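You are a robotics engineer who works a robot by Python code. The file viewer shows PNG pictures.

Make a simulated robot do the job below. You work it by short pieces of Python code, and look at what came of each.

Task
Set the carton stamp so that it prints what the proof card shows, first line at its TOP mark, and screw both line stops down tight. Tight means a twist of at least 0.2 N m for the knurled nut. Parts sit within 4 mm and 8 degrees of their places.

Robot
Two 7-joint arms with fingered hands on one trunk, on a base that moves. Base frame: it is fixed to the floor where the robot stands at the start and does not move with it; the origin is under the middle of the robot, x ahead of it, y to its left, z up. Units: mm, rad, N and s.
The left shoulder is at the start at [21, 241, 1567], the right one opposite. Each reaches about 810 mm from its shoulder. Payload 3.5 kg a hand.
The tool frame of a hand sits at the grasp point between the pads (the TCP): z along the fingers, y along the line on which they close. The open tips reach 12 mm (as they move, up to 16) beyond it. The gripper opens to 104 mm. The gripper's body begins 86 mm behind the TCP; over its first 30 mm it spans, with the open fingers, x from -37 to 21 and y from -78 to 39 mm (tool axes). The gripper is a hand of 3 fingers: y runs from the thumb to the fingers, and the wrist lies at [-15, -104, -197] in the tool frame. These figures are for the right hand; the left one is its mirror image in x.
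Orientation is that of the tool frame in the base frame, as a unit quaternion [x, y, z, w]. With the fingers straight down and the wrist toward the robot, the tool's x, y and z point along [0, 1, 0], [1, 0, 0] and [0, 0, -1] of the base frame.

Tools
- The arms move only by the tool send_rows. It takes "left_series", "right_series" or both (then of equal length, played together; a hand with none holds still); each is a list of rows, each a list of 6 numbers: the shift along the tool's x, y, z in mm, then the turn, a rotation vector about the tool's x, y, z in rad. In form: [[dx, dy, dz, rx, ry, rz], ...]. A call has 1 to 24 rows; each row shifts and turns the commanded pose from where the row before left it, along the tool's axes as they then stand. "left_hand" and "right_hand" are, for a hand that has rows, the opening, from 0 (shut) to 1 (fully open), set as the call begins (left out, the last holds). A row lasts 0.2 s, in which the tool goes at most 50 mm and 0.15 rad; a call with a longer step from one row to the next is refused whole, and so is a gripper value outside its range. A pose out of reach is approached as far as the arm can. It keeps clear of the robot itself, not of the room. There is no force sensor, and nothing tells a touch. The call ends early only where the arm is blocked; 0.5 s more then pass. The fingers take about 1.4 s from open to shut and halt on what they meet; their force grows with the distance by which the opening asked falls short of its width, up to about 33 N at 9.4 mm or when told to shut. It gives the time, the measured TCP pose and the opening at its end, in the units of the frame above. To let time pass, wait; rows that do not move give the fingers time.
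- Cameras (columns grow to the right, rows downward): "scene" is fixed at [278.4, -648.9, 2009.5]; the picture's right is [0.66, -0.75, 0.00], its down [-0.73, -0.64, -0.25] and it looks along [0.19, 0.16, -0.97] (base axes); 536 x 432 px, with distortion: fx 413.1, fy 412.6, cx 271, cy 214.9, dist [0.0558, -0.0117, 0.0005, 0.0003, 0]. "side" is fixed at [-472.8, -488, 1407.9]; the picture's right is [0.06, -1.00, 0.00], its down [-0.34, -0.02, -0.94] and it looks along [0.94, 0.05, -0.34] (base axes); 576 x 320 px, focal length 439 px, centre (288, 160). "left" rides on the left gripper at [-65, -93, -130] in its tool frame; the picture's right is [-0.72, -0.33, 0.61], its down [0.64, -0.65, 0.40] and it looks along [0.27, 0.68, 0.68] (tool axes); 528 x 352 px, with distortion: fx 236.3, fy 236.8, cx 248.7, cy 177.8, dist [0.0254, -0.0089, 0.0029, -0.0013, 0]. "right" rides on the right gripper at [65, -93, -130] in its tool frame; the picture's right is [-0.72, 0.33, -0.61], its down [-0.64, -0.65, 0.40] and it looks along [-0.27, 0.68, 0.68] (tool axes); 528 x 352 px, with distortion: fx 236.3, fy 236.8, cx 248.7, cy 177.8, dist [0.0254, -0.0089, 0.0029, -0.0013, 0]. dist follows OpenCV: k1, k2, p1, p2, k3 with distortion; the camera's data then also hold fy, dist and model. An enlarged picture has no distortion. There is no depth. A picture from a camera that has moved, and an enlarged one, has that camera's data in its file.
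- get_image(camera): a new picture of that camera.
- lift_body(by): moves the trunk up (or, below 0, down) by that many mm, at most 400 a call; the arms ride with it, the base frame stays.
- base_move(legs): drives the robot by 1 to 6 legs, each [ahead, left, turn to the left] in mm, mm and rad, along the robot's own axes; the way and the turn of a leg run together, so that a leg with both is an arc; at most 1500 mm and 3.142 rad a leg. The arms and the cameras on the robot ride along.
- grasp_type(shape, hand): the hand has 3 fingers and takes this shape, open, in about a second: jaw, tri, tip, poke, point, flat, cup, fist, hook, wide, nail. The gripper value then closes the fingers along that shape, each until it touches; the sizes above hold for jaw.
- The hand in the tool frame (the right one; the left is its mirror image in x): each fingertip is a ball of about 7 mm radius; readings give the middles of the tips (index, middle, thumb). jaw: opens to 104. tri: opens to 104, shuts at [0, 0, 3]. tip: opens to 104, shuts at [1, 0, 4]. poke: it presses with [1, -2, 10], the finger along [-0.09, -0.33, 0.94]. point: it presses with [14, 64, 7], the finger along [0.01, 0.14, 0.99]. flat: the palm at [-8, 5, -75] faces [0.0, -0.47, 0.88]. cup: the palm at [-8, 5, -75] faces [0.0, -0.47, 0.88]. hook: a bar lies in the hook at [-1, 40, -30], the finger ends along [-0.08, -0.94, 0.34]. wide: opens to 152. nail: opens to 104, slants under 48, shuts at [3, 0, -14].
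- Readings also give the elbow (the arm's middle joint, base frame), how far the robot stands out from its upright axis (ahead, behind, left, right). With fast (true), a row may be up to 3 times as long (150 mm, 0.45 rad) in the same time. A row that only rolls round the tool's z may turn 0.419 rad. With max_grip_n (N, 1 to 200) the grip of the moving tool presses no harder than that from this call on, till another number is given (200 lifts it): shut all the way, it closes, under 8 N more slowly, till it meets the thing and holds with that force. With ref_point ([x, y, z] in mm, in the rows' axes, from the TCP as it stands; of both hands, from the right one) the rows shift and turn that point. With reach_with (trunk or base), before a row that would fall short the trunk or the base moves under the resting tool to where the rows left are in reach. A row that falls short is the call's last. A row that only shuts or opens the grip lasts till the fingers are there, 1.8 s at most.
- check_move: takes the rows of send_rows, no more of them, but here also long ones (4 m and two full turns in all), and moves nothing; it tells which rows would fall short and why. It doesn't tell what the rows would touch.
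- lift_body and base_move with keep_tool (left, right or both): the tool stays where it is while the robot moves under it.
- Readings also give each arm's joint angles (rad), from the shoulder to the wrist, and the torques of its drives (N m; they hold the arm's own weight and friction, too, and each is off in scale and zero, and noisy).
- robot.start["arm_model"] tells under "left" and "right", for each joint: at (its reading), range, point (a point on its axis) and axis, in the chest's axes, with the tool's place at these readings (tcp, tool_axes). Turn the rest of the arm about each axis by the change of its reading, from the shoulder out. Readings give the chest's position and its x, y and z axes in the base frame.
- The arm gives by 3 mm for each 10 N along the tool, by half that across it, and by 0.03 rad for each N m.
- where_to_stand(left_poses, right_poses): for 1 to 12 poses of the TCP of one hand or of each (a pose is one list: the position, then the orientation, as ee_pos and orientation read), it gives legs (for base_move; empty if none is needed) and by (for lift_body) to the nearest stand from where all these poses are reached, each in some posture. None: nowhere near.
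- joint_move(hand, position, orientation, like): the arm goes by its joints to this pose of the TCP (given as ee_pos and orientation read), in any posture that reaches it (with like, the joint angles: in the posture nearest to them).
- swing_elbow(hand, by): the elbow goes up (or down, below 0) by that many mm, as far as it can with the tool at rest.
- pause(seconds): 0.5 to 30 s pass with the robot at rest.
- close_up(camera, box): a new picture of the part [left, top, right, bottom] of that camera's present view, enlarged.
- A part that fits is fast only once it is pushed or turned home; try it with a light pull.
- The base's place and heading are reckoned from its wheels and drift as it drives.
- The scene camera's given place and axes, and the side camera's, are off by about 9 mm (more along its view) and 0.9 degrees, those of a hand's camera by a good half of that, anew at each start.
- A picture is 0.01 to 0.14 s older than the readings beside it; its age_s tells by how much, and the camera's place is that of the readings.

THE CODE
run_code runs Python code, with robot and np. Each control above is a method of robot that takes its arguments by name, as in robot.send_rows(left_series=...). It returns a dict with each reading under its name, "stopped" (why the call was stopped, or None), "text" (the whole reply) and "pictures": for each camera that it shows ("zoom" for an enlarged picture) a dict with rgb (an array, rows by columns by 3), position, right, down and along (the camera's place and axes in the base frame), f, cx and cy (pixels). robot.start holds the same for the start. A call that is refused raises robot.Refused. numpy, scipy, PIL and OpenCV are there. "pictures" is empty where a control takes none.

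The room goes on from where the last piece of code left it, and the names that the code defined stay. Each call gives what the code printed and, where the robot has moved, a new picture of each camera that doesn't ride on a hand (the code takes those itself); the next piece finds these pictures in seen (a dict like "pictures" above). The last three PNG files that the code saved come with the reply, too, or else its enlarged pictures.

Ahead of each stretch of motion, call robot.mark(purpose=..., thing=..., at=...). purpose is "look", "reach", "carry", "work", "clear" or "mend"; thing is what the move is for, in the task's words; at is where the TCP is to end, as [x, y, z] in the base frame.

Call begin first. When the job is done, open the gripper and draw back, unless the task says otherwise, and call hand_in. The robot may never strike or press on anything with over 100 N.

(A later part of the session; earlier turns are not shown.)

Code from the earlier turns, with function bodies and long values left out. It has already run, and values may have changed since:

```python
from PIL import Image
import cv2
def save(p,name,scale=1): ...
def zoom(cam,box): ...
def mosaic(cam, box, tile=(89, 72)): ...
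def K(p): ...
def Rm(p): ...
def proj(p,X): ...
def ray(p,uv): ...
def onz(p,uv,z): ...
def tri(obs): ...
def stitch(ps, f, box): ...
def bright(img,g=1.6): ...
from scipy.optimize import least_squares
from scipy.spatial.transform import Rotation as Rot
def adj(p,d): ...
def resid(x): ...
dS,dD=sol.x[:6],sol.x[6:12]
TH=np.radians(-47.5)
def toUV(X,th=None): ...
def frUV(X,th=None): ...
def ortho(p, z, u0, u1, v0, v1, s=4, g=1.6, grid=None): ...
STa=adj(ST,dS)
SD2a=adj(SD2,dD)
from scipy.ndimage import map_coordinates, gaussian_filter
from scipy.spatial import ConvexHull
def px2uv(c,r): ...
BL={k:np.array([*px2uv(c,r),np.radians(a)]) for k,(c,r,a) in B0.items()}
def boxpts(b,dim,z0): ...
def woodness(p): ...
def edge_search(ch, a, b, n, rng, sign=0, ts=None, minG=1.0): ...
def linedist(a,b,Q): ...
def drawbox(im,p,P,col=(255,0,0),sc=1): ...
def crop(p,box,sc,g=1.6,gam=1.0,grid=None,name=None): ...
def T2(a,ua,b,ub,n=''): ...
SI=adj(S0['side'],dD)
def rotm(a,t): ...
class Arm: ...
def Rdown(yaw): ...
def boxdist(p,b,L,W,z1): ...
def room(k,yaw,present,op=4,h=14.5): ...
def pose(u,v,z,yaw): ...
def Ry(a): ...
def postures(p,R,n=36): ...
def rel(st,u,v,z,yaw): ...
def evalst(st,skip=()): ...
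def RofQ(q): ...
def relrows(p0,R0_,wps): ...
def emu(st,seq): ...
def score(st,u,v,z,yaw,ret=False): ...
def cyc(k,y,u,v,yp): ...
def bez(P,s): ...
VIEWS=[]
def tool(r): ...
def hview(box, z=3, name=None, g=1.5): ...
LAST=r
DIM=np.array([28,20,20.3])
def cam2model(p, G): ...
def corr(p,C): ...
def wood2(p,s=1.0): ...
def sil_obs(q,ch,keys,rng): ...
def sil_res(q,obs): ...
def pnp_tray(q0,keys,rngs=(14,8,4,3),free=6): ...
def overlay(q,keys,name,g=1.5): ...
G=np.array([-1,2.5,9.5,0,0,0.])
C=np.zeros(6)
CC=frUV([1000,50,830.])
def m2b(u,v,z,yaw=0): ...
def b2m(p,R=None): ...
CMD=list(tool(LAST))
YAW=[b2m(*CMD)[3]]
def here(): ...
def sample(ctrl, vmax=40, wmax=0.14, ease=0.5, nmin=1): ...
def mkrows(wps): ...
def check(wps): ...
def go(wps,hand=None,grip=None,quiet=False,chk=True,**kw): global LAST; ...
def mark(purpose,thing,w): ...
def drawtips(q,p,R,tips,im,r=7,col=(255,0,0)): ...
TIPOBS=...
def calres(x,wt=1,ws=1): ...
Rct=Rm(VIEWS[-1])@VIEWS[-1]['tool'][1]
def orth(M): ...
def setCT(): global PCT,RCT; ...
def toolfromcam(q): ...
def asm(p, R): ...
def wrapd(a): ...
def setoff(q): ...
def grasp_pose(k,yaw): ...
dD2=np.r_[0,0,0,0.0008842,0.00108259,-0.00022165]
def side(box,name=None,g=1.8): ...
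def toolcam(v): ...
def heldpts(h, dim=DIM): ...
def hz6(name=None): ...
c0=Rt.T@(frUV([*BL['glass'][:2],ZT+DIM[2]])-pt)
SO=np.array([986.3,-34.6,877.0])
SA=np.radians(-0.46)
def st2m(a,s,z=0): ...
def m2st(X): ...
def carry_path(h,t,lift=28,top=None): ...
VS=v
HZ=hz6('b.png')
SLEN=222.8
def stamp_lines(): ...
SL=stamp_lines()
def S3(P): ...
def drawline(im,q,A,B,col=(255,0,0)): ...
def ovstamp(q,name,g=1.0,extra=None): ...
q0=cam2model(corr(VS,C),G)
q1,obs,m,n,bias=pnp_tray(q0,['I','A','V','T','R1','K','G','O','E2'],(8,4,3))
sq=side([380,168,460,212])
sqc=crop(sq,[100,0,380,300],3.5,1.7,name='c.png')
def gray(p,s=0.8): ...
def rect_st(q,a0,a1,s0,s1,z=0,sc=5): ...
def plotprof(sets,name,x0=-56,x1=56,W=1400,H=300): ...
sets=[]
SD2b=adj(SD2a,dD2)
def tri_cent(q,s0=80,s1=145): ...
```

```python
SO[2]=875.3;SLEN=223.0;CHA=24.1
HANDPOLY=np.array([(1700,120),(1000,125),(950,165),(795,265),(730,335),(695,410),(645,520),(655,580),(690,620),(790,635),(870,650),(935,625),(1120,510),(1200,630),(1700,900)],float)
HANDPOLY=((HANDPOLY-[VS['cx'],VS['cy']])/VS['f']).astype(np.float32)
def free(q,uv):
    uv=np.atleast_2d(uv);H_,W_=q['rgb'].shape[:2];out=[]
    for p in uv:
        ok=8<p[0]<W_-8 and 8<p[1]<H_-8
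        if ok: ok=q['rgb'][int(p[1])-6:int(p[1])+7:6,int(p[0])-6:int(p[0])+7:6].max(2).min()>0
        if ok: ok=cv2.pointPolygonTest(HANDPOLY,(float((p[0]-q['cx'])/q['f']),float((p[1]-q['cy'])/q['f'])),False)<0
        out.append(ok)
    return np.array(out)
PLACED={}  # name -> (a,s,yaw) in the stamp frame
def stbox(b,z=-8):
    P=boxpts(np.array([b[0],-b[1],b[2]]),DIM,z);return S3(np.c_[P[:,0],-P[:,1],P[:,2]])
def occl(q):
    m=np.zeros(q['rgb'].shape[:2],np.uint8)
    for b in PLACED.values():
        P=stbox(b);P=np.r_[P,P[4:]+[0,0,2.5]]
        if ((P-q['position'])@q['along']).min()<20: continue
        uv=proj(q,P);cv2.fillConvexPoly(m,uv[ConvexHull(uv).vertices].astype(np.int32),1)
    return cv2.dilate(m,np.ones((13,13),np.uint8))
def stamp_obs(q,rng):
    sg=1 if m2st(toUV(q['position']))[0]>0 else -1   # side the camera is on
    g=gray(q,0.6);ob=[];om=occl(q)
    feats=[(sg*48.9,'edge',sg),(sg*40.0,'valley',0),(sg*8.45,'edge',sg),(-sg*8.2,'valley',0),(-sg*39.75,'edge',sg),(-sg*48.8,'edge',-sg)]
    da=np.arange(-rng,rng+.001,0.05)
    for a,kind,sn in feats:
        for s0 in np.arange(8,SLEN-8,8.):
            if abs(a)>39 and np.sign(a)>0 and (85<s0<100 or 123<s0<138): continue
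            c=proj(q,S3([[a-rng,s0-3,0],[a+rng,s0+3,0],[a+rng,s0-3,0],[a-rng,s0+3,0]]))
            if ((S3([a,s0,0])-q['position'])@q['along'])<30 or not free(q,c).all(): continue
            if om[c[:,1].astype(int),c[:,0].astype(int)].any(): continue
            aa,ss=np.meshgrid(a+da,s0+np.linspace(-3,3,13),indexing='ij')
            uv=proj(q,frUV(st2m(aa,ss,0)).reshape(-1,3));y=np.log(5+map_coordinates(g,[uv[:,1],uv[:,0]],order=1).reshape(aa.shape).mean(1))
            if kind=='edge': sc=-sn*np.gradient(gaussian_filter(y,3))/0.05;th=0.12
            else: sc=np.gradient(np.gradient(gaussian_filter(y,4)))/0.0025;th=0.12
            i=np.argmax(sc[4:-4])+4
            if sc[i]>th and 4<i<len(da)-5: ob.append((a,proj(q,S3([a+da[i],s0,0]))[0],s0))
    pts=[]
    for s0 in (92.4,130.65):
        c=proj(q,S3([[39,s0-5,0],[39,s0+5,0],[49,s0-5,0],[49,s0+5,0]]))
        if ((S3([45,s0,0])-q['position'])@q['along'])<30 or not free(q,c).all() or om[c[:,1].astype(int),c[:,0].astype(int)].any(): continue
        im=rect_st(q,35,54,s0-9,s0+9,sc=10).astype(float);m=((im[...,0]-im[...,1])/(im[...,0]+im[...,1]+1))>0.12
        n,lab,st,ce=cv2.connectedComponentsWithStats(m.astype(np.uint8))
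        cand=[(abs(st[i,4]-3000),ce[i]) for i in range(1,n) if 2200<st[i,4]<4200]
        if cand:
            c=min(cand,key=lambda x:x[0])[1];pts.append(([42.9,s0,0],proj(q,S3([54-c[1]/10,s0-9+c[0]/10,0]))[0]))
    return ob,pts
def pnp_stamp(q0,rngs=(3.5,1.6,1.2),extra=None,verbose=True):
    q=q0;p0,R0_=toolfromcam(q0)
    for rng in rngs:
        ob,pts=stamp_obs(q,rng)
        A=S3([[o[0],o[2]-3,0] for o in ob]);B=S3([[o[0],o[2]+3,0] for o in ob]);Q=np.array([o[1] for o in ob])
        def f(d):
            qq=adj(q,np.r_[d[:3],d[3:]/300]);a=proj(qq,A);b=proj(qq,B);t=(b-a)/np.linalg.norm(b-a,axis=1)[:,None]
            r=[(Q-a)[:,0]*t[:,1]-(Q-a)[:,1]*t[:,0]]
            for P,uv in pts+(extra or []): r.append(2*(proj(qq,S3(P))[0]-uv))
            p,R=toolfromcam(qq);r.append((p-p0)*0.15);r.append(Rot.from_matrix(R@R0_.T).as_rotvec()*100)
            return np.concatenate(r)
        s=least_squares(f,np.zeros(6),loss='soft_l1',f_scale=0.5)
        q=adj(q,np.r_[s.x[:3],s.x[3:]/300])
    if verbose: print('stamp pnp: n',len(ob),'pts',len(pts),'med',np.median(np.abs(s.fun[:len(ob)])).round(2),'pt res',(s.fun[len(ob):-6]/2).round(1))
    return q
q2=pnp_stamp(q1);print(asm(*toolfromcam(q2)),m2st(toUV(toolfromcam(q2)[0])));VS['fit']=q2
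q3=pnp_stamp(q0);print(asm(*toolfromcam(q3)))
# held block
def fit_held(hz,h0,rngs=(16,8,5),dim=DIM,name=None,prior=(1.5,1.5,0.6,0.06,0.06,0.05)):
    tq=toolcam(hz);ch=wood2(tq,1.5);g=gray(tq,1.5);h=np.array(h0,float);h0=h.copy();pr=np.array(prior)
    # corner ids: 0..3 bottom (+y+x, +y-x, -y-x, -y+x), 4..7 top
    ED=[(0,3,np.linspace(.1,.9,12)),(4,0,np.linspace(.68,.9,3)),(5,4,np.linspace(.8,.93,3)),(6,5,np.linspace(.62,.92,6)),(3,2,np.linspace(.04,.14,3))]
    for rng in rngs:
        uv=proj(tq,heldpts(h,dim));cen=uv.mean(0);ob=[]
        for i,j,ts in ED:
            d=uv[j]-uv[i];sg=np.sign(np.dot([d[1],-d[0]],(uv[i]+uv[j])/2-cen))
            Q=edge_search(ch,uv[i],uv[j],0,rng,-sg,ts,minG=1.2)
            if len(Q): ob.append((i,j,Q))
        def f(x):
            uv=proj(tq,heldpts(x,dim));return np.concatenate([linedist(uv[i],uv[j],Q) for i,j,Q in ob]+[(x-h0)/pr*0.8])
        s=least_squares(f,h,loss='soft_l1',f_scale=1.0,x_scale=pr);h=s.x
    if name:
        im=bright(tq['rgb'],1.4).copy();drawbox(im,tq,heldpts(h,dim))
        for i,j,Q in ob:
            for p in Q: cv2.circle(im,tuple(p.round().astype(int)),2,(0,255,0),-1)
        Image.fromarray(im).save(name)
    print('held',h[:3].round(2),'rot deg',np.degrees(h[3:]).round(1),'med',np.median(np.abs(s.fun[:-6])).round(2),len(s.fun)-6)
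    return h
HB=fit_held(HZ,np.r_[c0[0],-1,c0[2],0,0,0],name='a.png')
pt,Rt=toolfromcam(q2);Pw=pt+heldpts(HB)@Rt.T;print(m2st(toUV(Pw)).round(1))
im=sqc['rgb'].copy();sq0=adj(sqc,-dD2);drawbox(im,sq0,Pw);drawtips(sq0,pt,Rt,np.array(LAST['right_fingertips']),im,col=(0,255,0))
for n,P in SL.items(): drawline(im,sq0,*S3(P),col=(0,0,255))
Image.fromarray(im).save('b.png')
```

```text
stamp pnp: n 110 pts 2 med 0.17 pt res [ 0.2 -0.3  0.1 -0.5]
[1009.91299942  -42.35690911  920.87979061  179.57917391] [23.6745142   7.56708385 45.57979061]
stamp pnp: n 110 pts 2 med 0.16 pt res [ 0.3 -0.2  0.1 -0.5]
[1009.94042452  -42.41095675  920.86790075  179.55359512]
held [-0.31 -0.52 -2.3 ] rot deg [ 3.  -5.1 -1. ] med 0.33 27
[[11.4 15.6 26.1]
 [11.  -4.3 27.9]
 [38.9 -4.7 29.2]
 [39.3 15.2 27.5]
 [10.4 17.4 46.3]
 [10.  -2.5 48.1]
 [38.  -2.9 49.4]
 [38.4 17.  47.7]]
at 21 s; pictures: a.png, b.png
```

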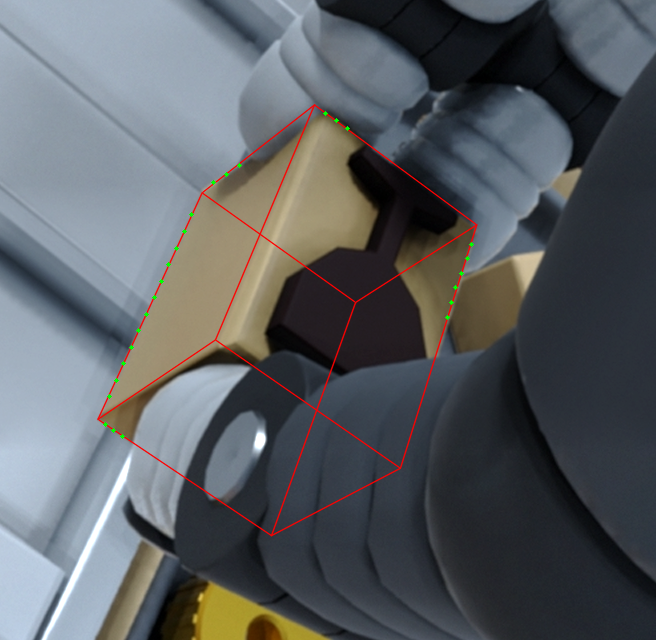

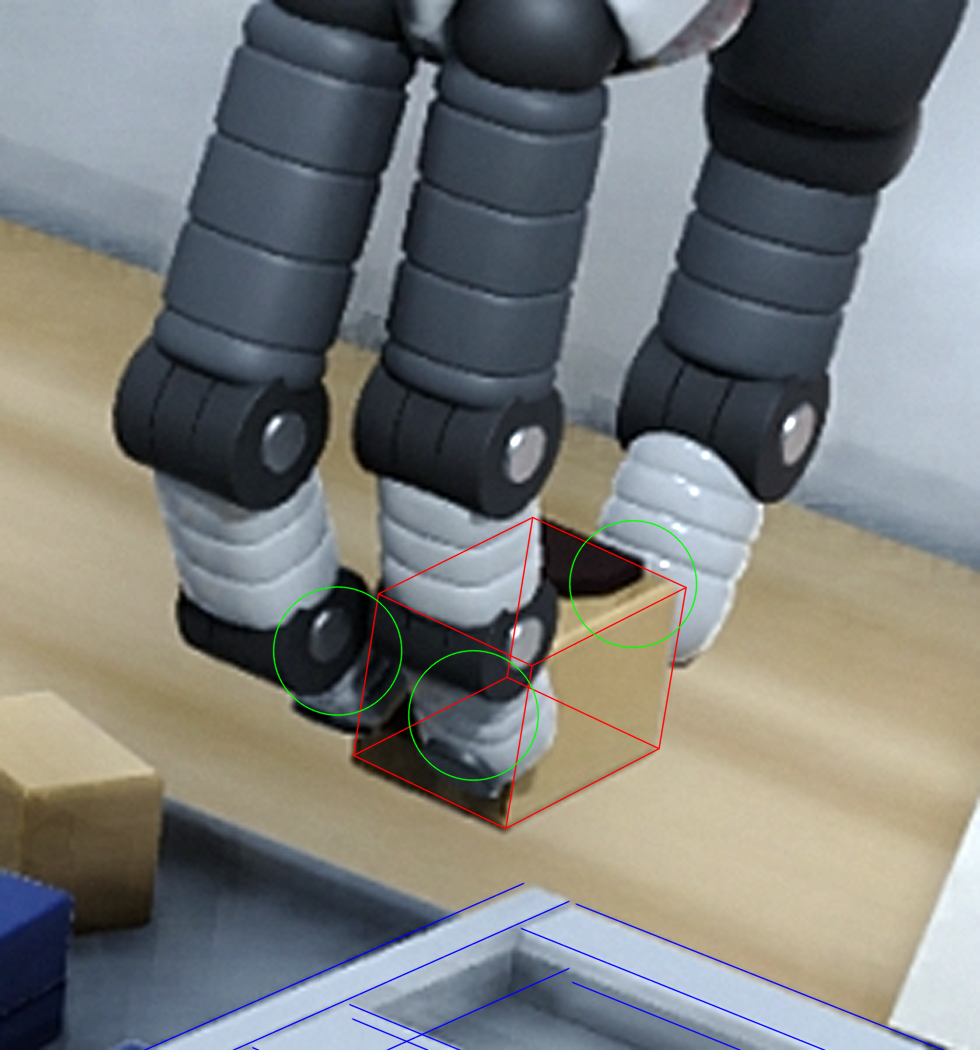

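```python
VIEWS.append(VS);VS['w']=1.5
def calres(x,wt=1,ws=1):
    G_,C_=x[:6],x[6:12];r=[]
    for v in VIEWS:
        q=cam2model(corr(v,C_),G_);f=v['fit']
        w=Rot.from_matrix(Rm(f).T@Rm(q)).as_rotvec()
        loc=Rm(v)@(v['tool'][0]-v['position'])
        d=(f['position']+Rm(f).T@loc)-(q['position']+Rm(q).T@loc);s=v.get('w',1)
        r+=list(s*d/0.9)+list(s*w/0.003)
    for q,(p,R),t,uv in TIPOBS:
        qq=corr(q,C_);X=p+R@t;dist=(X-qq['position'])@qq['along']
        r+=list(wt*(proj(qq,X)[0]-uv)*dist/q['f']/1.0)
    r+=list(C_[:3]/4)+list(C_[3:]/0.008)+list(G_[3:5]/0.005)
    return np.array(r)
s=least_squares(calres,np.r_[G,C],args=(0.5,0),x_scale=[1,1,1,.003,.003,.003]*2)
print(s.x.round(4),(Rct.T@s.x[6:9]).round(1));print(s.fun[:6*len(VIEWS)].reshape(-1,6).round(1),s.fun[6*len(VIEWS):][:8].round(1))
def recal(s):
    G[:]=s.x[:6];C[:]=s.x[6:];setCT()
recal(s);print(PCT.round(2))
# 6-vector poses: u,v,z,yaw,tilt x,tilt y (deg)
def m2b(u,v,z,yaw=0,tx=0,ty=0):
    R=Rot.from_rotvec(G[3:]).as_matrix()
    return CC+G[:3]+R@(frUV([u,v,z])-CC),Rdown(np.radians(yaw)+TH+G[5])@Rot.from_rotvec(np.radians([tx,ty,0])).as_matrix()
def six(p,R,near=0):  # pose given in frUV(model) coordinates
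    yaw=np.degrees(np.arctan2(R[1,1],R[0,1])-TH);yaw=near+wrapd(yaw-near)
    for _ in range(3):
        w=Rot.from_matrix(Rdown(np.radians(yaw)+TH).T@R).as_rotvec();yaw-=np.degrees(w[2])
    return np.r_[toUV(p),yaw,np.degrees(w[:2])]
def here():
    R=Rot.from_rotvec([0,0,-G[5]]).as_matrix()@CMD[1]
    return six(frUV(b2m(CMD[0])),R,YAW[0])
OFF=np.zeros(6)
def setoff(q):
    h=here();a=six(*toolfromcam(q),h[3]);OFF[:]=a-h
    print('seen tool',a.round(2),'off',OFF.round(2));return a
def want(hb,a,s,zb,flip,level=1.0):
    # tool pose that puts the held thing's bottom centre at stamp (a,s,zb)
    Rb=Rdown(np.radians(180*flip)+SA+TH);w=hb[3:]*np.array([level,level,1]);Rt=Rb@Rot.from_rotvec(w).as_matrix().T
    cb=heldpts(hb)[:4].mean(0)
    return six(S3([a,s,zb])-Rt@cb,Rt,YAW[0])
def heldst(q,hb):
    pt,Rt=toolfromcam(q);P=m2st(toUV(pt+heldpts(hb)@Rt.T));c=P[:4].mean(0);t=P[4:].mean(0)
    e=(P[2]+P[3]-P[0]-P[1])/2;yaw=np.degrees(np.arctan(-e[1]/e[0]))
    tips=m2st(toUV(pt+np.array(LAST['right_fingertips'])@Rt.T))
    print('block bottom (a,s,z)',c.round(2),'top',t.round(2),'yaw',yaw.round(1),'tips',tips.round(1).tolist());return c,t,yaw
HB=fit_held(HZ,np.r_[-1.5,-1,-1.5,0,0,0],prior=(1.5,1.5,1,0.04,0.03,0.05));heldst(q2,HB);setoff(q2)
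t=want(HB,CHA,13,3.0,1,0.8);print(t)
r=go(sample([here(),t-OFF+[0,0,8,0,0,0],t-OFF],vmax=10))
def stampview(name=None):
    v=hview([0,40,330,352],3,name,1.1);q=pnp_stamp(cam2model(corr(v,C),G));v['fit']=q;return v,q
v,q=stampview('a.png');setoff(q);HZ=hz6();HB=fit_held(HZ,HB,name='b.png',prior=(1.5,1.5,1,0.04,0.03,0.05));heldst(q,HB)
sq=side([380,178,460,222]);sqc=crop(sq,[100,0,380,300],3.5,1.7,name='c.png')
```

```text
[-7.2356 -2.3669  7.2152 -0.0028  0.0012  0.0034 -2.2325  5.9529 -1.3969 -0.0021 -0.0074 -0.0053] [-1.8 -5.6  2.8]
[[-1.6  0.7  1.2 -0.4 -2.  -0.4]
 [-1.3 -0.1  0.7  0.1 -1.1  0. ]
 [ 0.6 -1.   0.2  1.4  1.5  0.4]
 [ 1.1 -0.6  0.1  0.3  0.6  0.2]
 [ 0.2 -0.  -1.   0.   1.5  0.2]
 [ 0.7  0.7 -0.8 -0.6  1.4 -0.1]] [ 0.6 -0.3  0.5  0.4 -0.6  0.5 -0.4  0.2]
[  62.89  -98.57 -126.8 ]
held [-1.56 -1.01 -1.83] rot deg [ 2.6 -5.1 -1.4] med 0.33 27
block bottom (a,s,z) [25.13  5.48 27.75] top [24.28  7.31 47.94] yaw 1.0 tips [[5.7, 14.9, 40.8], [5.6, -2.9, 42.4], [42.9, 8.6, 44.0]]
seen tool [1009.48  -43.65  921.41  179.26   -0.15   -0.08] off [ 1.19  1.93 -0.58  0.03 -0.15 -0.08]
[1008.97392794  -49.79597428  896.91555595  178.13539331   -2.02301941    4.08571741]
t 22.0 at [1007.6  -51.3  896.9  177.9] err [-0.2  0.5 -0.6] [-0.0035 -0.0023 -0.0025] w 22.5 [[6.1, 17.5, 5.3], [-11.7, 17.7, 3.8], [-0.4, -19.6, 2.1]] q [-0.66  1.   -0.05  1.28 -1.36  1.23  0.71] elb [ 995. -163. 1313.]
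stamp pnp: n 110 pts 2 med 0.22 pt res [ 0.3 -0.2  0.1 -0.3]
seen tool [1007.53  -50.74  895.84  178.04   -1.87    4.38] off [-0.25  0.99 -1.66 -0.06  0.01  0.21]
held [-2.19 -0.85 -1.59] rot deg [ 3.  -3.3 -1.7] med 0.25 27
block bottom (a,s,z) [22.69 14.06  1.63] top [22.32 13.69 21.93] yaw 0.3 tips [[3.5, 22.0, 16.3], [3.8, 4.1, 16.4], [40.9, 16.3, 17.8]]
at 22 s; pictures: scene, side, a.png, b.png, c.png
```

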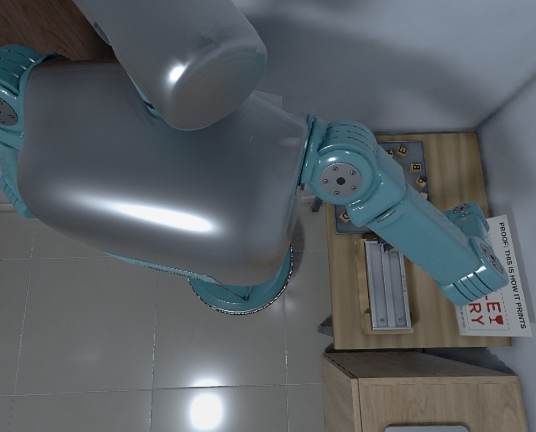

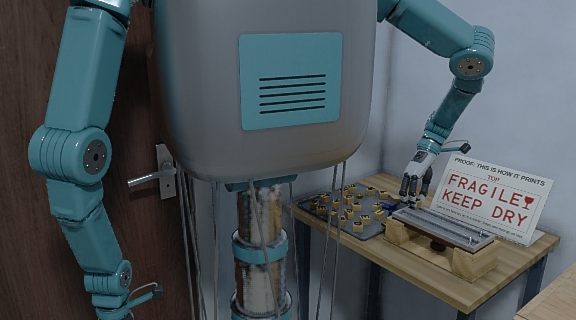

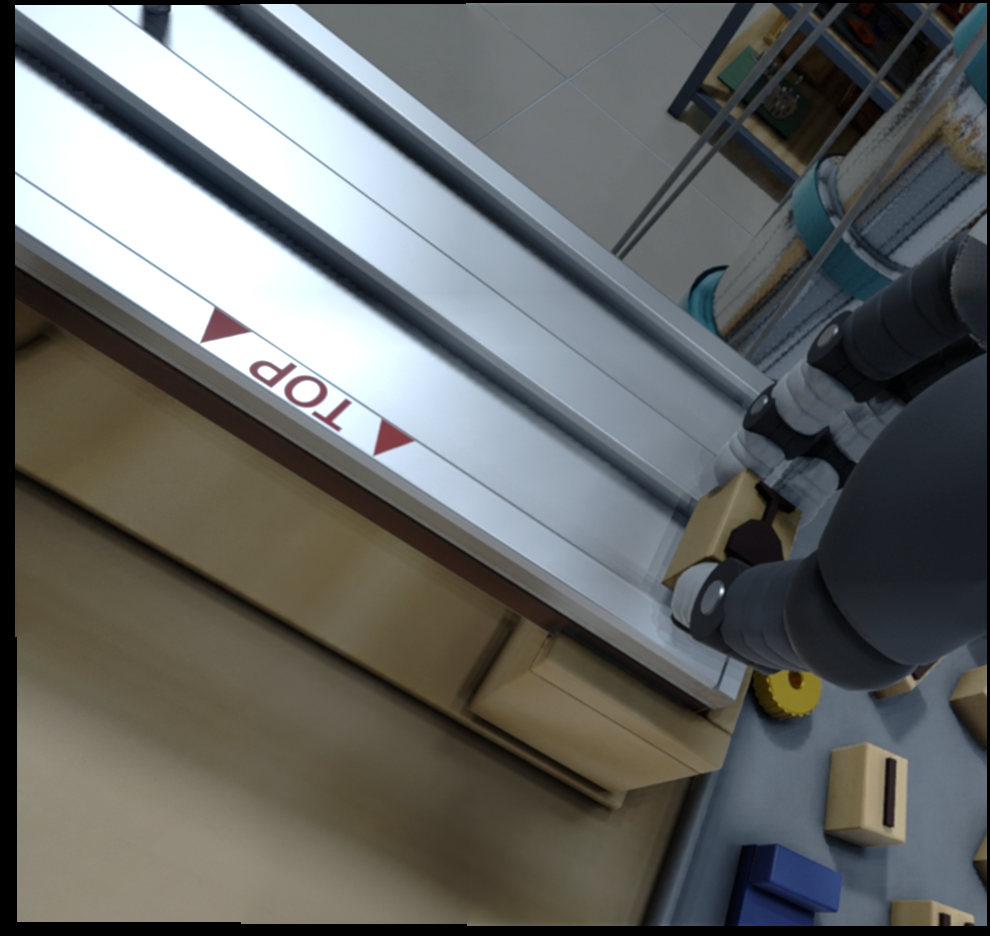

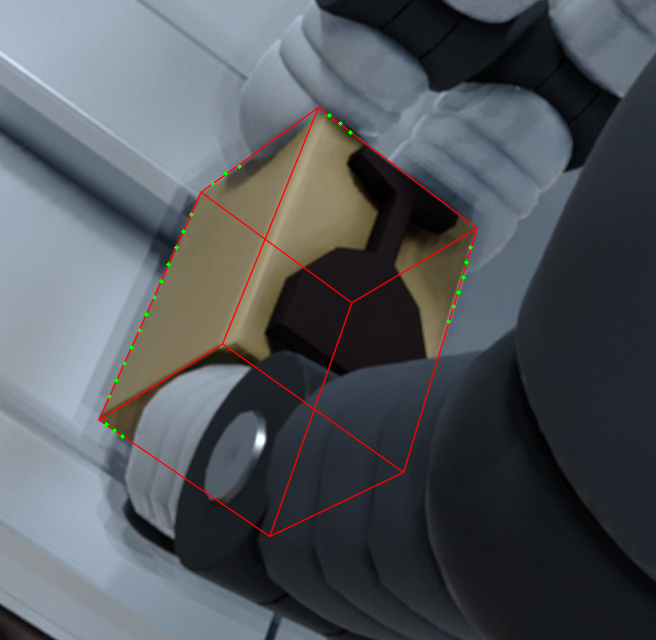

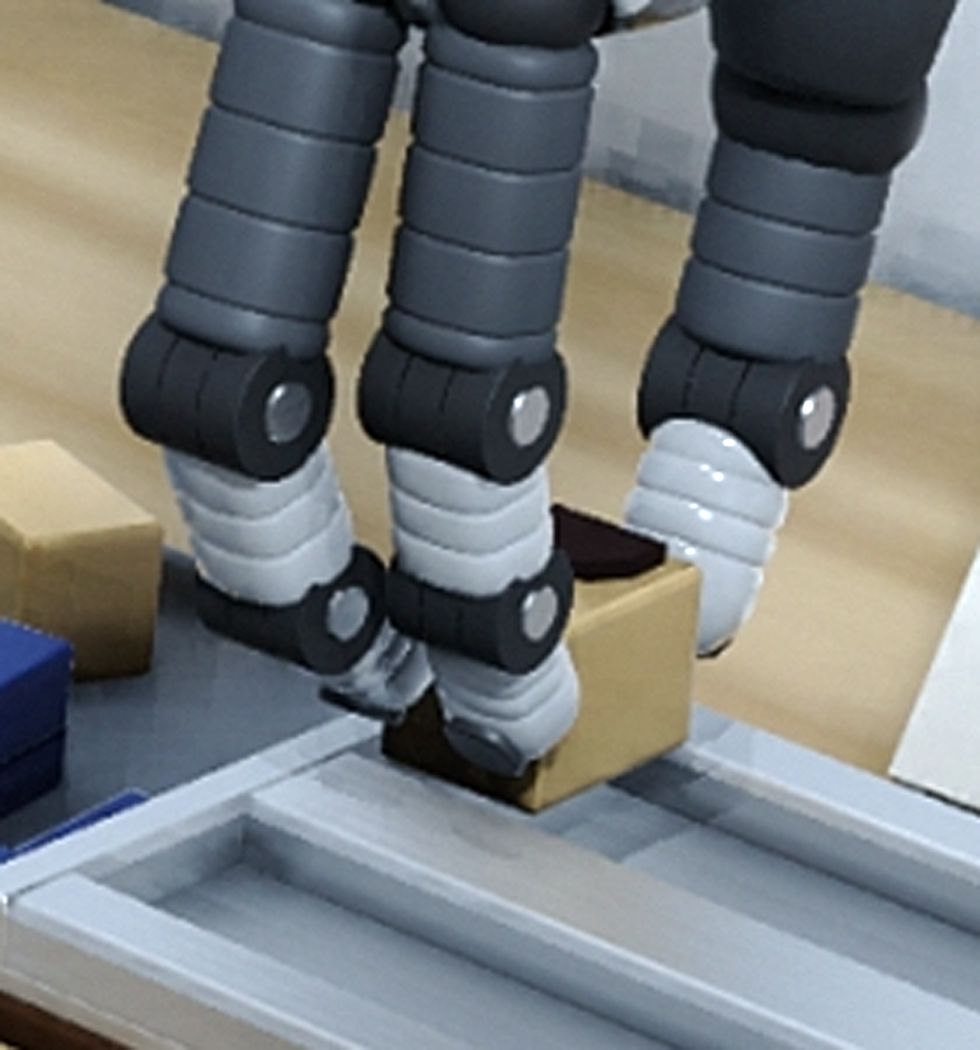

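```python
def side(box,name=None,g=1.8):
    q=adj(zoom('side',box),dD)
    if name: Image.fromarray(bright(q['rgb'],g)).resize((1152,640),Image.LANCZOS).save(name)
    return q
def sidezoom(X,w=70,sc=4,name=None,g=1.7,crp=150):
    uv=proj(SI,X)[0];q=side([int(uv[0]-w/2),int(uv[1]-w*0.28),int(uv[0]+w/2),int(uv[1]+w*0.28)]);c=proj(q,X)[0].astype(int)
    return crop(q,[max(0,c[0]-crp),max(0,c[1]-int(crp*.75)),c[0]+crp,c[1]+int(crp*.75)],sc,g,name=name)
pt,Rt=toolfromcam(q);Pw=pt+heldpts(HB)@Rt.T
sz=sidezoom(Pw.mean(0),crp=90,sc=6);im=sz['rgb'].copy();drawbox(im,sz,Pw);drawtips(sz,pt,Rt,np.array(LAST['right_fingertips']),im,col=(0,255,0))
for n,P in SL.items():
    if n in('mid_far','mid_near','far_in','near_in','end_in'): drawline(im,sz,*S3(P),col=(0,0,255))
Image.fromarray(im).save('a.png')
tq=crop(toolcam(HZ),[60,80,500,480],2.5,2.0);im=tq['rgb'].copy();drawbox(im,tq,heldpts(HB));Image.fromarray(im).save('b.png')
```

```text
at 22 s; pictures: a.png, b.png
```

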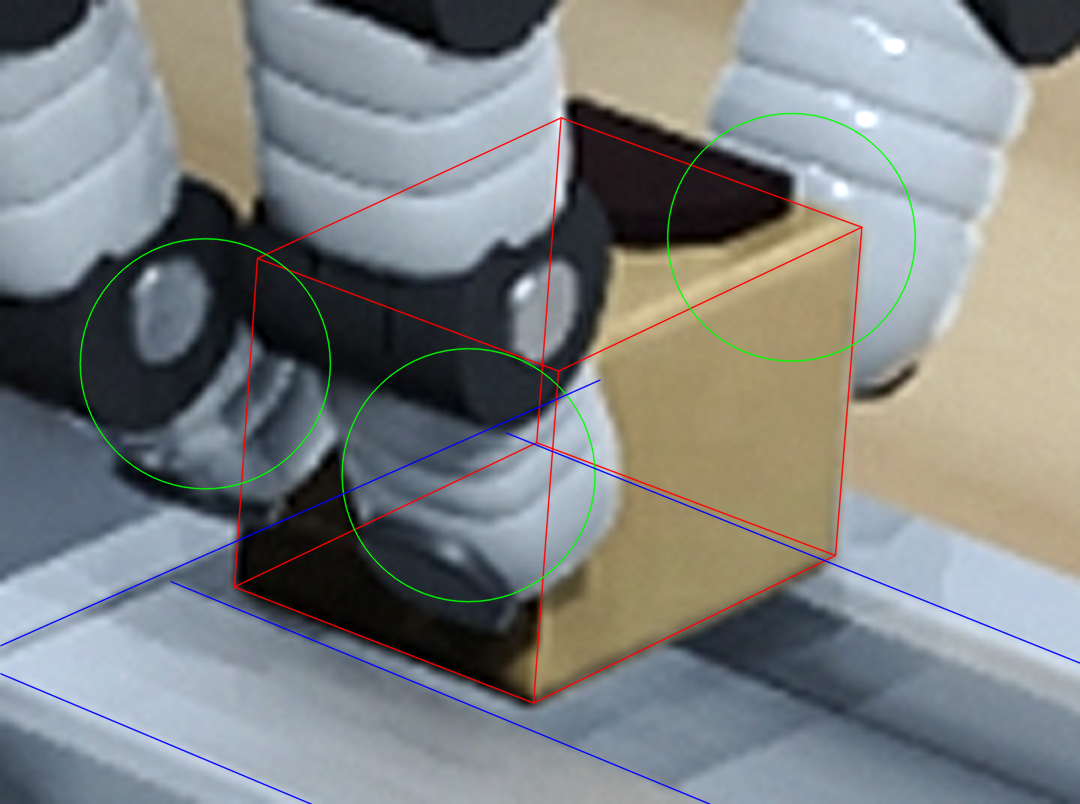

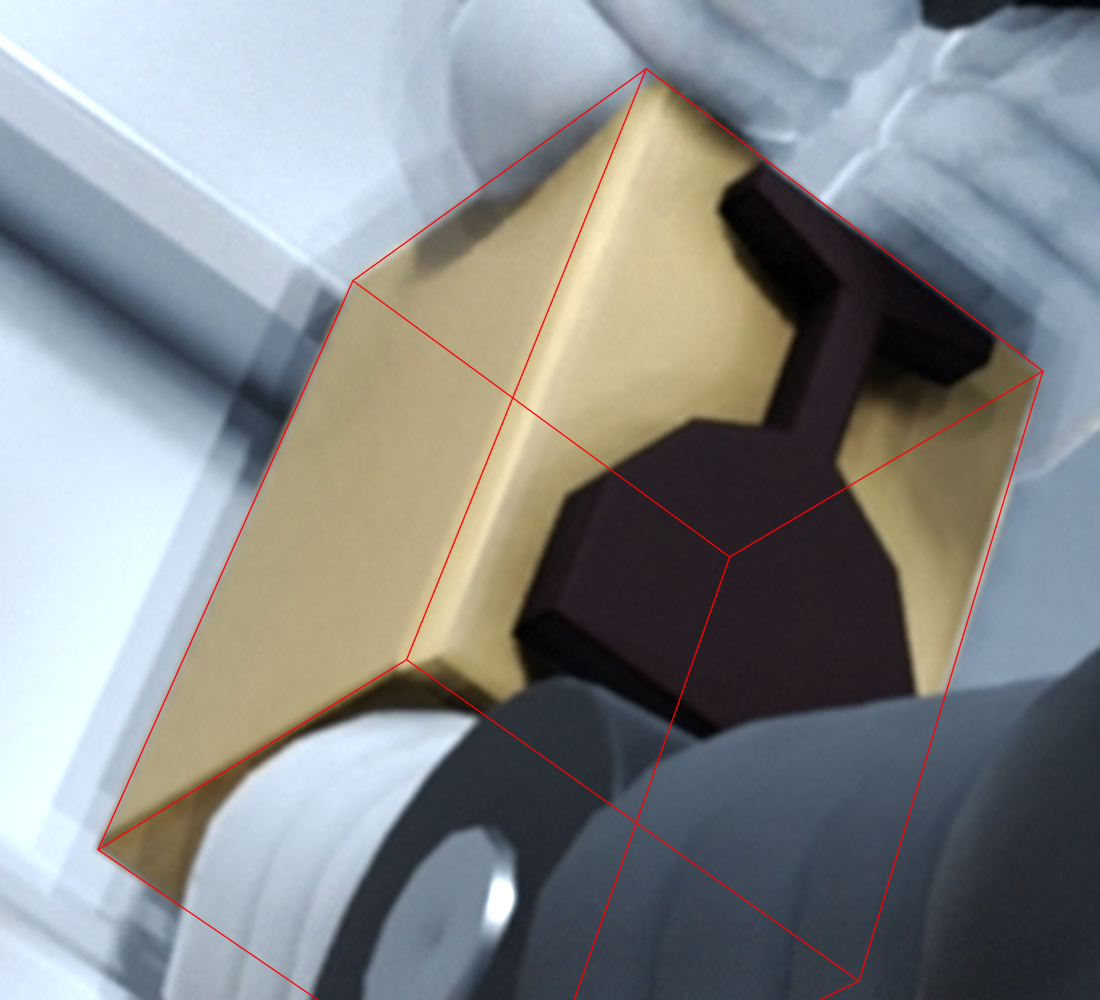

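```python
HB[4]=np.radians(-3.0)
def W(a,s,z,flip=1): return want(HB,a,s,z,flip,1.0)-OFF
r=go([W(CHA,13,1.5),W(CHA,12.6,-1.5),W(CHA,12.3,-5),W(CHA,11,-5),W(CHA,9.8,-5)])
v,q=stampview();setoff(q);HZ=hz6();HB=fit_held(HZ,HB,name='b.png',prior=(1.5,1.5,1,0.04,0.03,0.05));heldst(q,HB)
def sidecheck(q,name='c.png',X=None):
    pt,Rt=toolfromcam(q);Pw=pt+heldpts(HB)@Rt.T
    sz=sidezoom(Pw.mean(0) if X is None else X,crp=120,sc=4);im=sz['rgb'].copy()
    uv=proj(sz,Pw)
    for p in uv: cv2.circle(im,tuple(p.round().astype(int)),3,(255,0,0),-1)
    Image.fromarray(im).save(name)
sidecheck(q)
```

```text
t 23.2 at [1009.6  -46.6  890.4  177.4] err [ 0.1  1.2 -0.4] [-0.0012 -0.0035 -0.0074] w 22.8 [[5.7, 16.4, 3.9], [-11.7, 17.7, 3.8], [-0.8, -21.5, 3.4]] q [-0.62  0.97 -0.06  1.22 -1.34  1.26  0.66] elb [ 994. -159. 1307.]
stamp pnp: n 101 pts 2 med 0.23 pt res [ 0.3 -0.1 -0.  -0.1]
seen tool [1009.41  -47.3   890.52  177.65   -2.82    3.01] off [-0.15  0.51 -0.31 -0.22  0.15  0.18]
held [-5.25  1.82  2.36] rot deg [ 1.5  3.1 -3.5] med 0.26 27
block bottom (a,s,z) [20.93  9.48 -7.5 ] top [21.43  7.33 12.68] yaw 1.6 tips [[6.5, 17.8, 12.4], [5.7, 0.4, 11.7], [44.5, 12.6, 10.7]]
at 23 s; pictures: scene, side, b.png, c.png
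```

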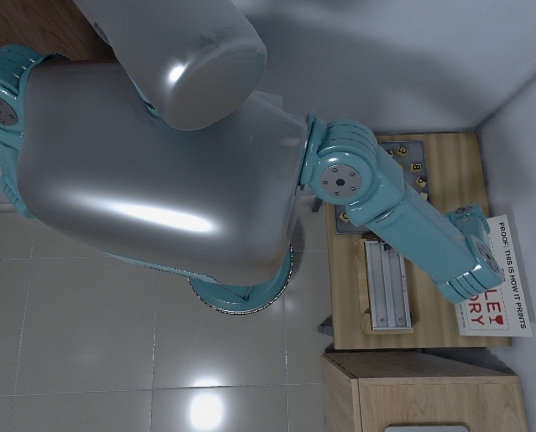

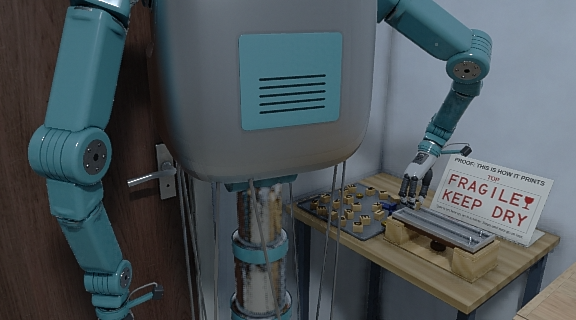

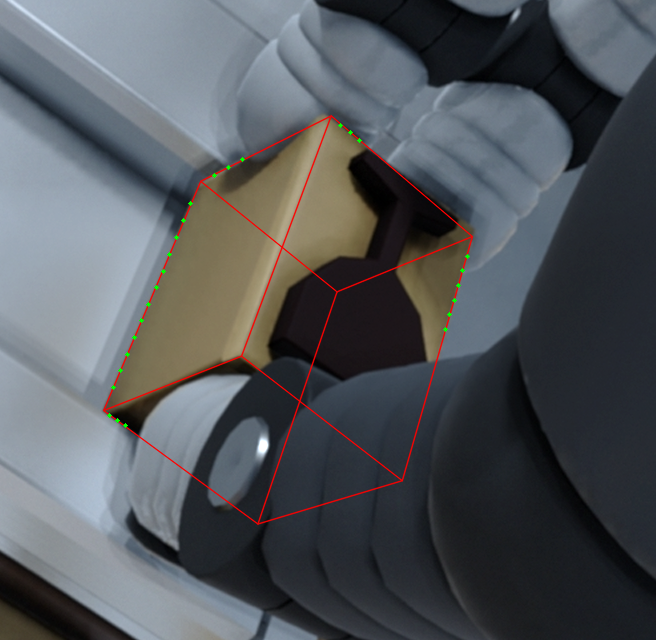

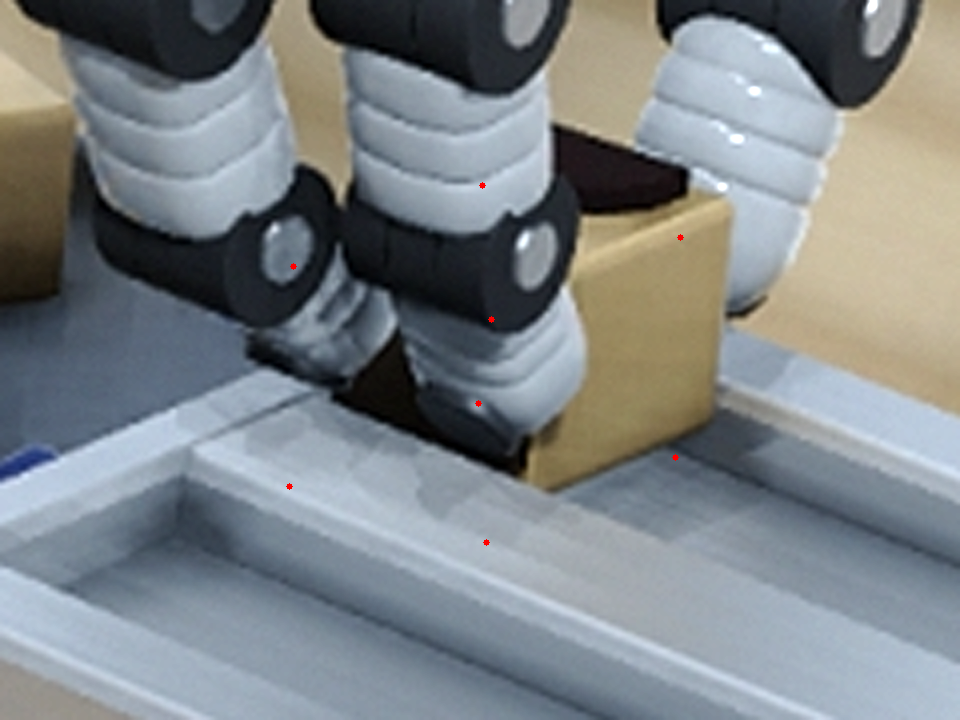

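```python
DIM2=np.array([28,20,20.2])
def fit_held2(hz,q,h0,flip=1,rngs=(14,8,5),name=None,prior=(1.5,1.5,1.5,0.05,0.05,0.05),sz=None,inch=False,verbose=True):
    tq=toolcam(hz);ch=wood2(tq,1.5);g=np.log(gray(tq,1.5)+8)*60;h=np.array(h0,float);h0=h.copy();pr=np.array(prior)
    pt,Rt=toolfromcam(q)
    if sz is None: sz=sidezoom(pt+Rt@(h[:3]+[0,0,10]),crp=100,sc=4,g=1.0)
    chs=wood2(sz,2.0);gs=np.log(gray(sz,2.0)+8)*60
    ED=[(0,3,np.linspace(.1,.9,12),'sil',0),(4,0,np.linspace(.72,.9,3),'sil',0),(6,5,np.linspace(.62,.92,6),'sil',-1.5),(5,4,np.linspace(.8,.93,3),'sil',0),
        (3,7,np.linspace(.12,.45,5),'lum',0)]
    if not inch: ED.append((3,2,np.linspace(.04,.14,3),'sil',0))
    # side camera: the face toward the open end
    if flip: ES=[(0,3,np.linspace(.3,.9,8),'sil'),(3,7,np.linspace(.1,.85,8),'any')]
    else: ES=[(2,1,np.linspace(.3,.9,8),'sil'),(1,5,np.linspace(.1,.5,6),'any')]
    for rng in rngs:
        P=heldpts(h,DIM2);uv=proj(tq,P);cen=uv.mean(0);ob=[];os_=[]
        for i,j,ts,kind,b in ED:
            d=uv[j]-uv[i];sg=np.sign(np.dot([d[1],-d[0]],(uv[i]+uv[j])/2-cen))
            Q=edge_search(ch,uv[i],uv[j],0,rng,-sg,ts,minG=1.2) if kind=='sil' else edge_search(g,uv[i],uv[j],0,min(rng,9),0,ts,minG=1.0)
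            if len(Q): ob.append((i,j,Q))
        us=proj(sz,pt+P@Rt.T);cen=us.mean(0)
        for i,j,ts,kind in ES:
            d=us[j]-us[i];sg=np.sign(np.dot([d[1],-d[0]],(us[i]+us[j])/2-cen))
            Q=edge_search(chs,us[i],us[j],0,rng*1.8,-sg,ts,minG=0.9)
            if len(Q): os_.append((i,j,Q))
        def f(x):
            P=heldpts(x,DIM2);uv=proj(tq,P);us=proj(sz,pt+P@Rt.T)
            return np.concatenate([linedist(uv[i],uv[j],Q) for i,j,Q in ob]+[0.6*linedist(us[i],us[j],Q) for i,j,Q in os_]+[(x-h0)/pr*0.8])
        s=least_squares(f,h,loss='soft_l1',f_scale=1.0,x_scale=pr);h=s.x
    if name:
        im=bright(tq['rgb'],1.5).copy();drawbox(im,tq,heldpts(h,DIM2))
        for i,j,Q in ob:
            for p in Q: cv2.circle(im,tuple(p.round().astype(int)),2,(0,255,0),-1)
        im2=bright(sz['rgb'],1.7).copy();drawbox(im2,sz,pt+heldpts(h,DIM2)@Rt.T)
        for i,j,Q in os_:
            for p in Q: cv2.circle(im2,tuple(p.round().astype(int)),2,(0,255,0),-1)
        Hh=min(im.shape[0],im2.shape[0]);Image.fromarray(np.hstack([im[:Hh,40:560],im2[:Hh]])).save(name)
    if verbose: print('held',h[:3].round(2),'rot deg',np.degrees(h[3:]).round(1),'med',np.median(np.abs(s.fun[:-6])).round(2),'n',sum(len(o[2]) for o in ob),sum(len(o[2]) for o in os_))
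    return h
HB=fit_held2(HZ,q,np.r_[-2.2,-0.85,-2.0,0.04,-0.04,-0.03],name='a.png',inch=True);heldst(q,HB)
```

```text
held [-2.32 -1.36 -1.48] rot deg [ 0.8 -2.  -3.7] med 0.44 n 29 16
block bottom (a,s,z) [23.97 10.48 -3.77] top [24.72 10.17 16.51] yaw 1.8 tips [[6.5, 17.8, 12.4], [5.7, 0.4, 11.7], [44.5, 12.6, 10.7]]
at 23 s; pictures: a.png
```

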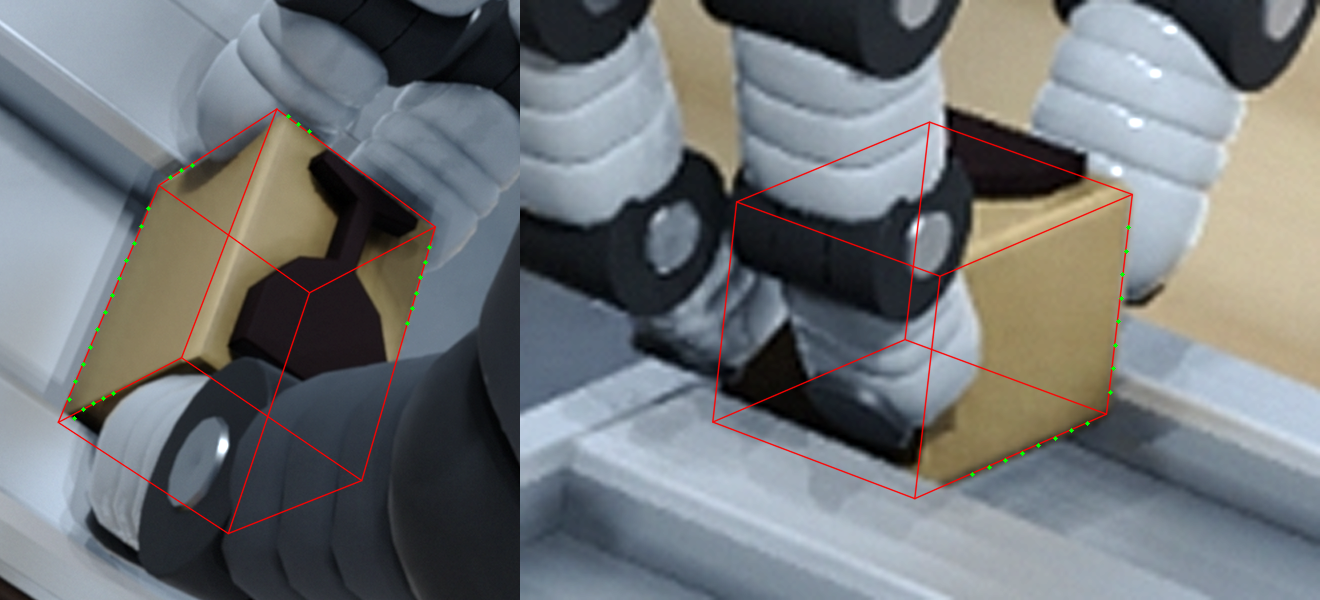

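```python
h=here();r=go([h+[0,0.4,-2.8,0,0,0]])
mark('clear','type block: glass',here()+[0,0,25,0,0,0])
r=go([here()],hand=0.345)
v,q=stampview();setoff(q);HZ=hz6()
Hr=fit_held2(HZ,q,HB+[0,0,1.2,0,0,0],name='a.png',inch=True);heldst(q,Hr)
ch=b2m(LAST['chest position']);ph=np.degrees(np.arctan2(LAST['chest axes'][0][1],LAST['chest axes'][0][0])-TH-G[5]);print(ch,ph,LAST['chest axes'])
hs=(1450,1400,1360,1330,1300,1270)
for k,ys in dict(E1=[155],E2=[-32],E3=[-33],L=[8],I=[8,188],G=[68,248],A=[-29],R1=[31],R2=[6],F=[55,235],Y=[12,192],D=[-46],blank=[68,248],P=[-39],K=[8,188]).items():
    for y in ys: print(k,y,np.round([min(score((ch[0],ch[1],ph,h_),*BL[k][:2],z,y) for z in (817,860)) for h_ in hs],2))
for y in (0,180):
    for u,vv in ((1010,-45),(1010,-190),(962,-45),(962,-190)): print('place',y,u,vv,np.round([min(score((ch[0],ch[1],ph,h_),u,vv,z,y) for z in (887,920)) for h_ in hs],2))
```

```text
t 23.7 at [1009.6  -45.1  889.2  177.5] err [0.1 2.3 1.2] [-0.0038 -0.0045 -0.0048] w 22.8 [[5.7, 16.4, 3.9], [-11.7, 17.7, 3.8], [0.2, -21.3, 3.1]] q [-0.61  0.97 -0.07  1.21 -1.35  1.26  0.66] elb [ 988. -159. 1304.]
t 25.0 at [1008.2  -46.1  888.6  177.5] err [-1.4  1.3  0.6] [-0.0012 -0.0034 -0.0049] w 36.6 [[6.4, 24.9, 3.6], [-10.6, 25.1, 3.9], [-0.2, -28.3, 2.4]] q [-0.6   0.97 -0.07  1.21 -1.35  1.26  0.65] elb [ 989. -156. 1302.]
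stamp pnp: n 98 pts 2 med 0.22 pt res [ 0.2 -0.1  0.  -0.1]
seen tool [1009.25  -46.1   887.88  177.71   -2.81    2.99] off [-0.31  1.31 -0.15 -0.16  0.16  0.16]
held [-1.14 -2.31 -0.97] rot deg [-1.1 -0.8 -3.1] med 0.62 n 26 16
block bottom (a,s,z) [24.03 10.96 -6.86] top [25.43 10.2  13.38] yaw 1.2 tips [[-2.2, 17.1, 10.5], [-1.9, 0.1, 9.4], [51.2, 12.2, 8.8]]
[ 539.60747381   34.24213835 1454.22839207] 74.50919644164163 [[0.8893, 0.4571, -0.0113], [-0.4571, 0.8894, -0.0001], [0.01, 0.0052, 0.9999]]
E1 155 [-1.   -1.   -1.    0.33  0.55  0.7 ]
E2 -32 [0.49 0.38 0.33 0.31 0.3  0.28]
E3 -33 [0.39 0.35 0.34 0.3  0.2  0.1 ]
L 8 [0.15 0.15 0.15 0.15 0.15 0.08]
I 8 [0.65 0.55 0.39 0.28 0.17 0.07]
I 188 [0.52 0.88 1.01 0.9  0.61 0.62]
G 68 [0.78 0.56 0.4  0.29 0.18 0.09]
G 248 [0.73 0.67 0.61 0.57 0.52 0.48]
A -29 [0.43 0.43 0.45 0.45 0.41 0.32]
R1 31 [0.6  0.6  0.51 0.41 0.31 0.22]
R2 6 [0.81 0.68 0.66 0.6  0.55 0.5 ]
F 55 [ 0.34  0.34  0.2   0.18  0.07 -0.04]
F 235 [0.85 0.79 0.72 0.62 0.53 0.44]
Y 12 [0.63 0.51 0.48 0.48 0.4  0.36]
Y 192 [-1.   -1.    0.39  0.61  0.63  0.43]
D -46 [0.24 0.24 0.24 0.24 0.17 0.07]
blank 68 [0.64 0.97 0.65 0.59 0.51 0.66]
blank 248 [-1.   -1.    0.49  0.56  0.51  0.46]
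P -39 [0.54 0.54 0.54 0.55 0.53 0.47]
K 8 [0.8  0.65 0.49 0.38 0.28 0.19]
K 188 [-1.    0.58  0.83  0.9   0.81  0.68]
place 0 1010 -45 [ 0.28  0.23  0.17  0.07 -0.02 -1.  ]
place 0 1010 -190 [0.27 0.26 0.27 0.08 0.03 0.17]
place 0 962 -45 [ 0.29  0.2   0.09 -0.01 -1.   -1.  ]
place 0 962 -190 [ 0.33  0.28  0.31  0.25 -0.07 -0.12]
place 180 1010 -45 [0.59 0.43 0.76 0.68 0.61 0.54]
place 180 1010 -190 [0.53 0.27 0.61 0.71 0.65 0.63]
place 180 962 -45 [0.71 0.65 0.59 0.5  0.43 0.37]
place 180 962 -190 [0.31 0.21 0.68 0.61 0.59 0.53]
at 25 s; pictures: scene, side, a.png
```

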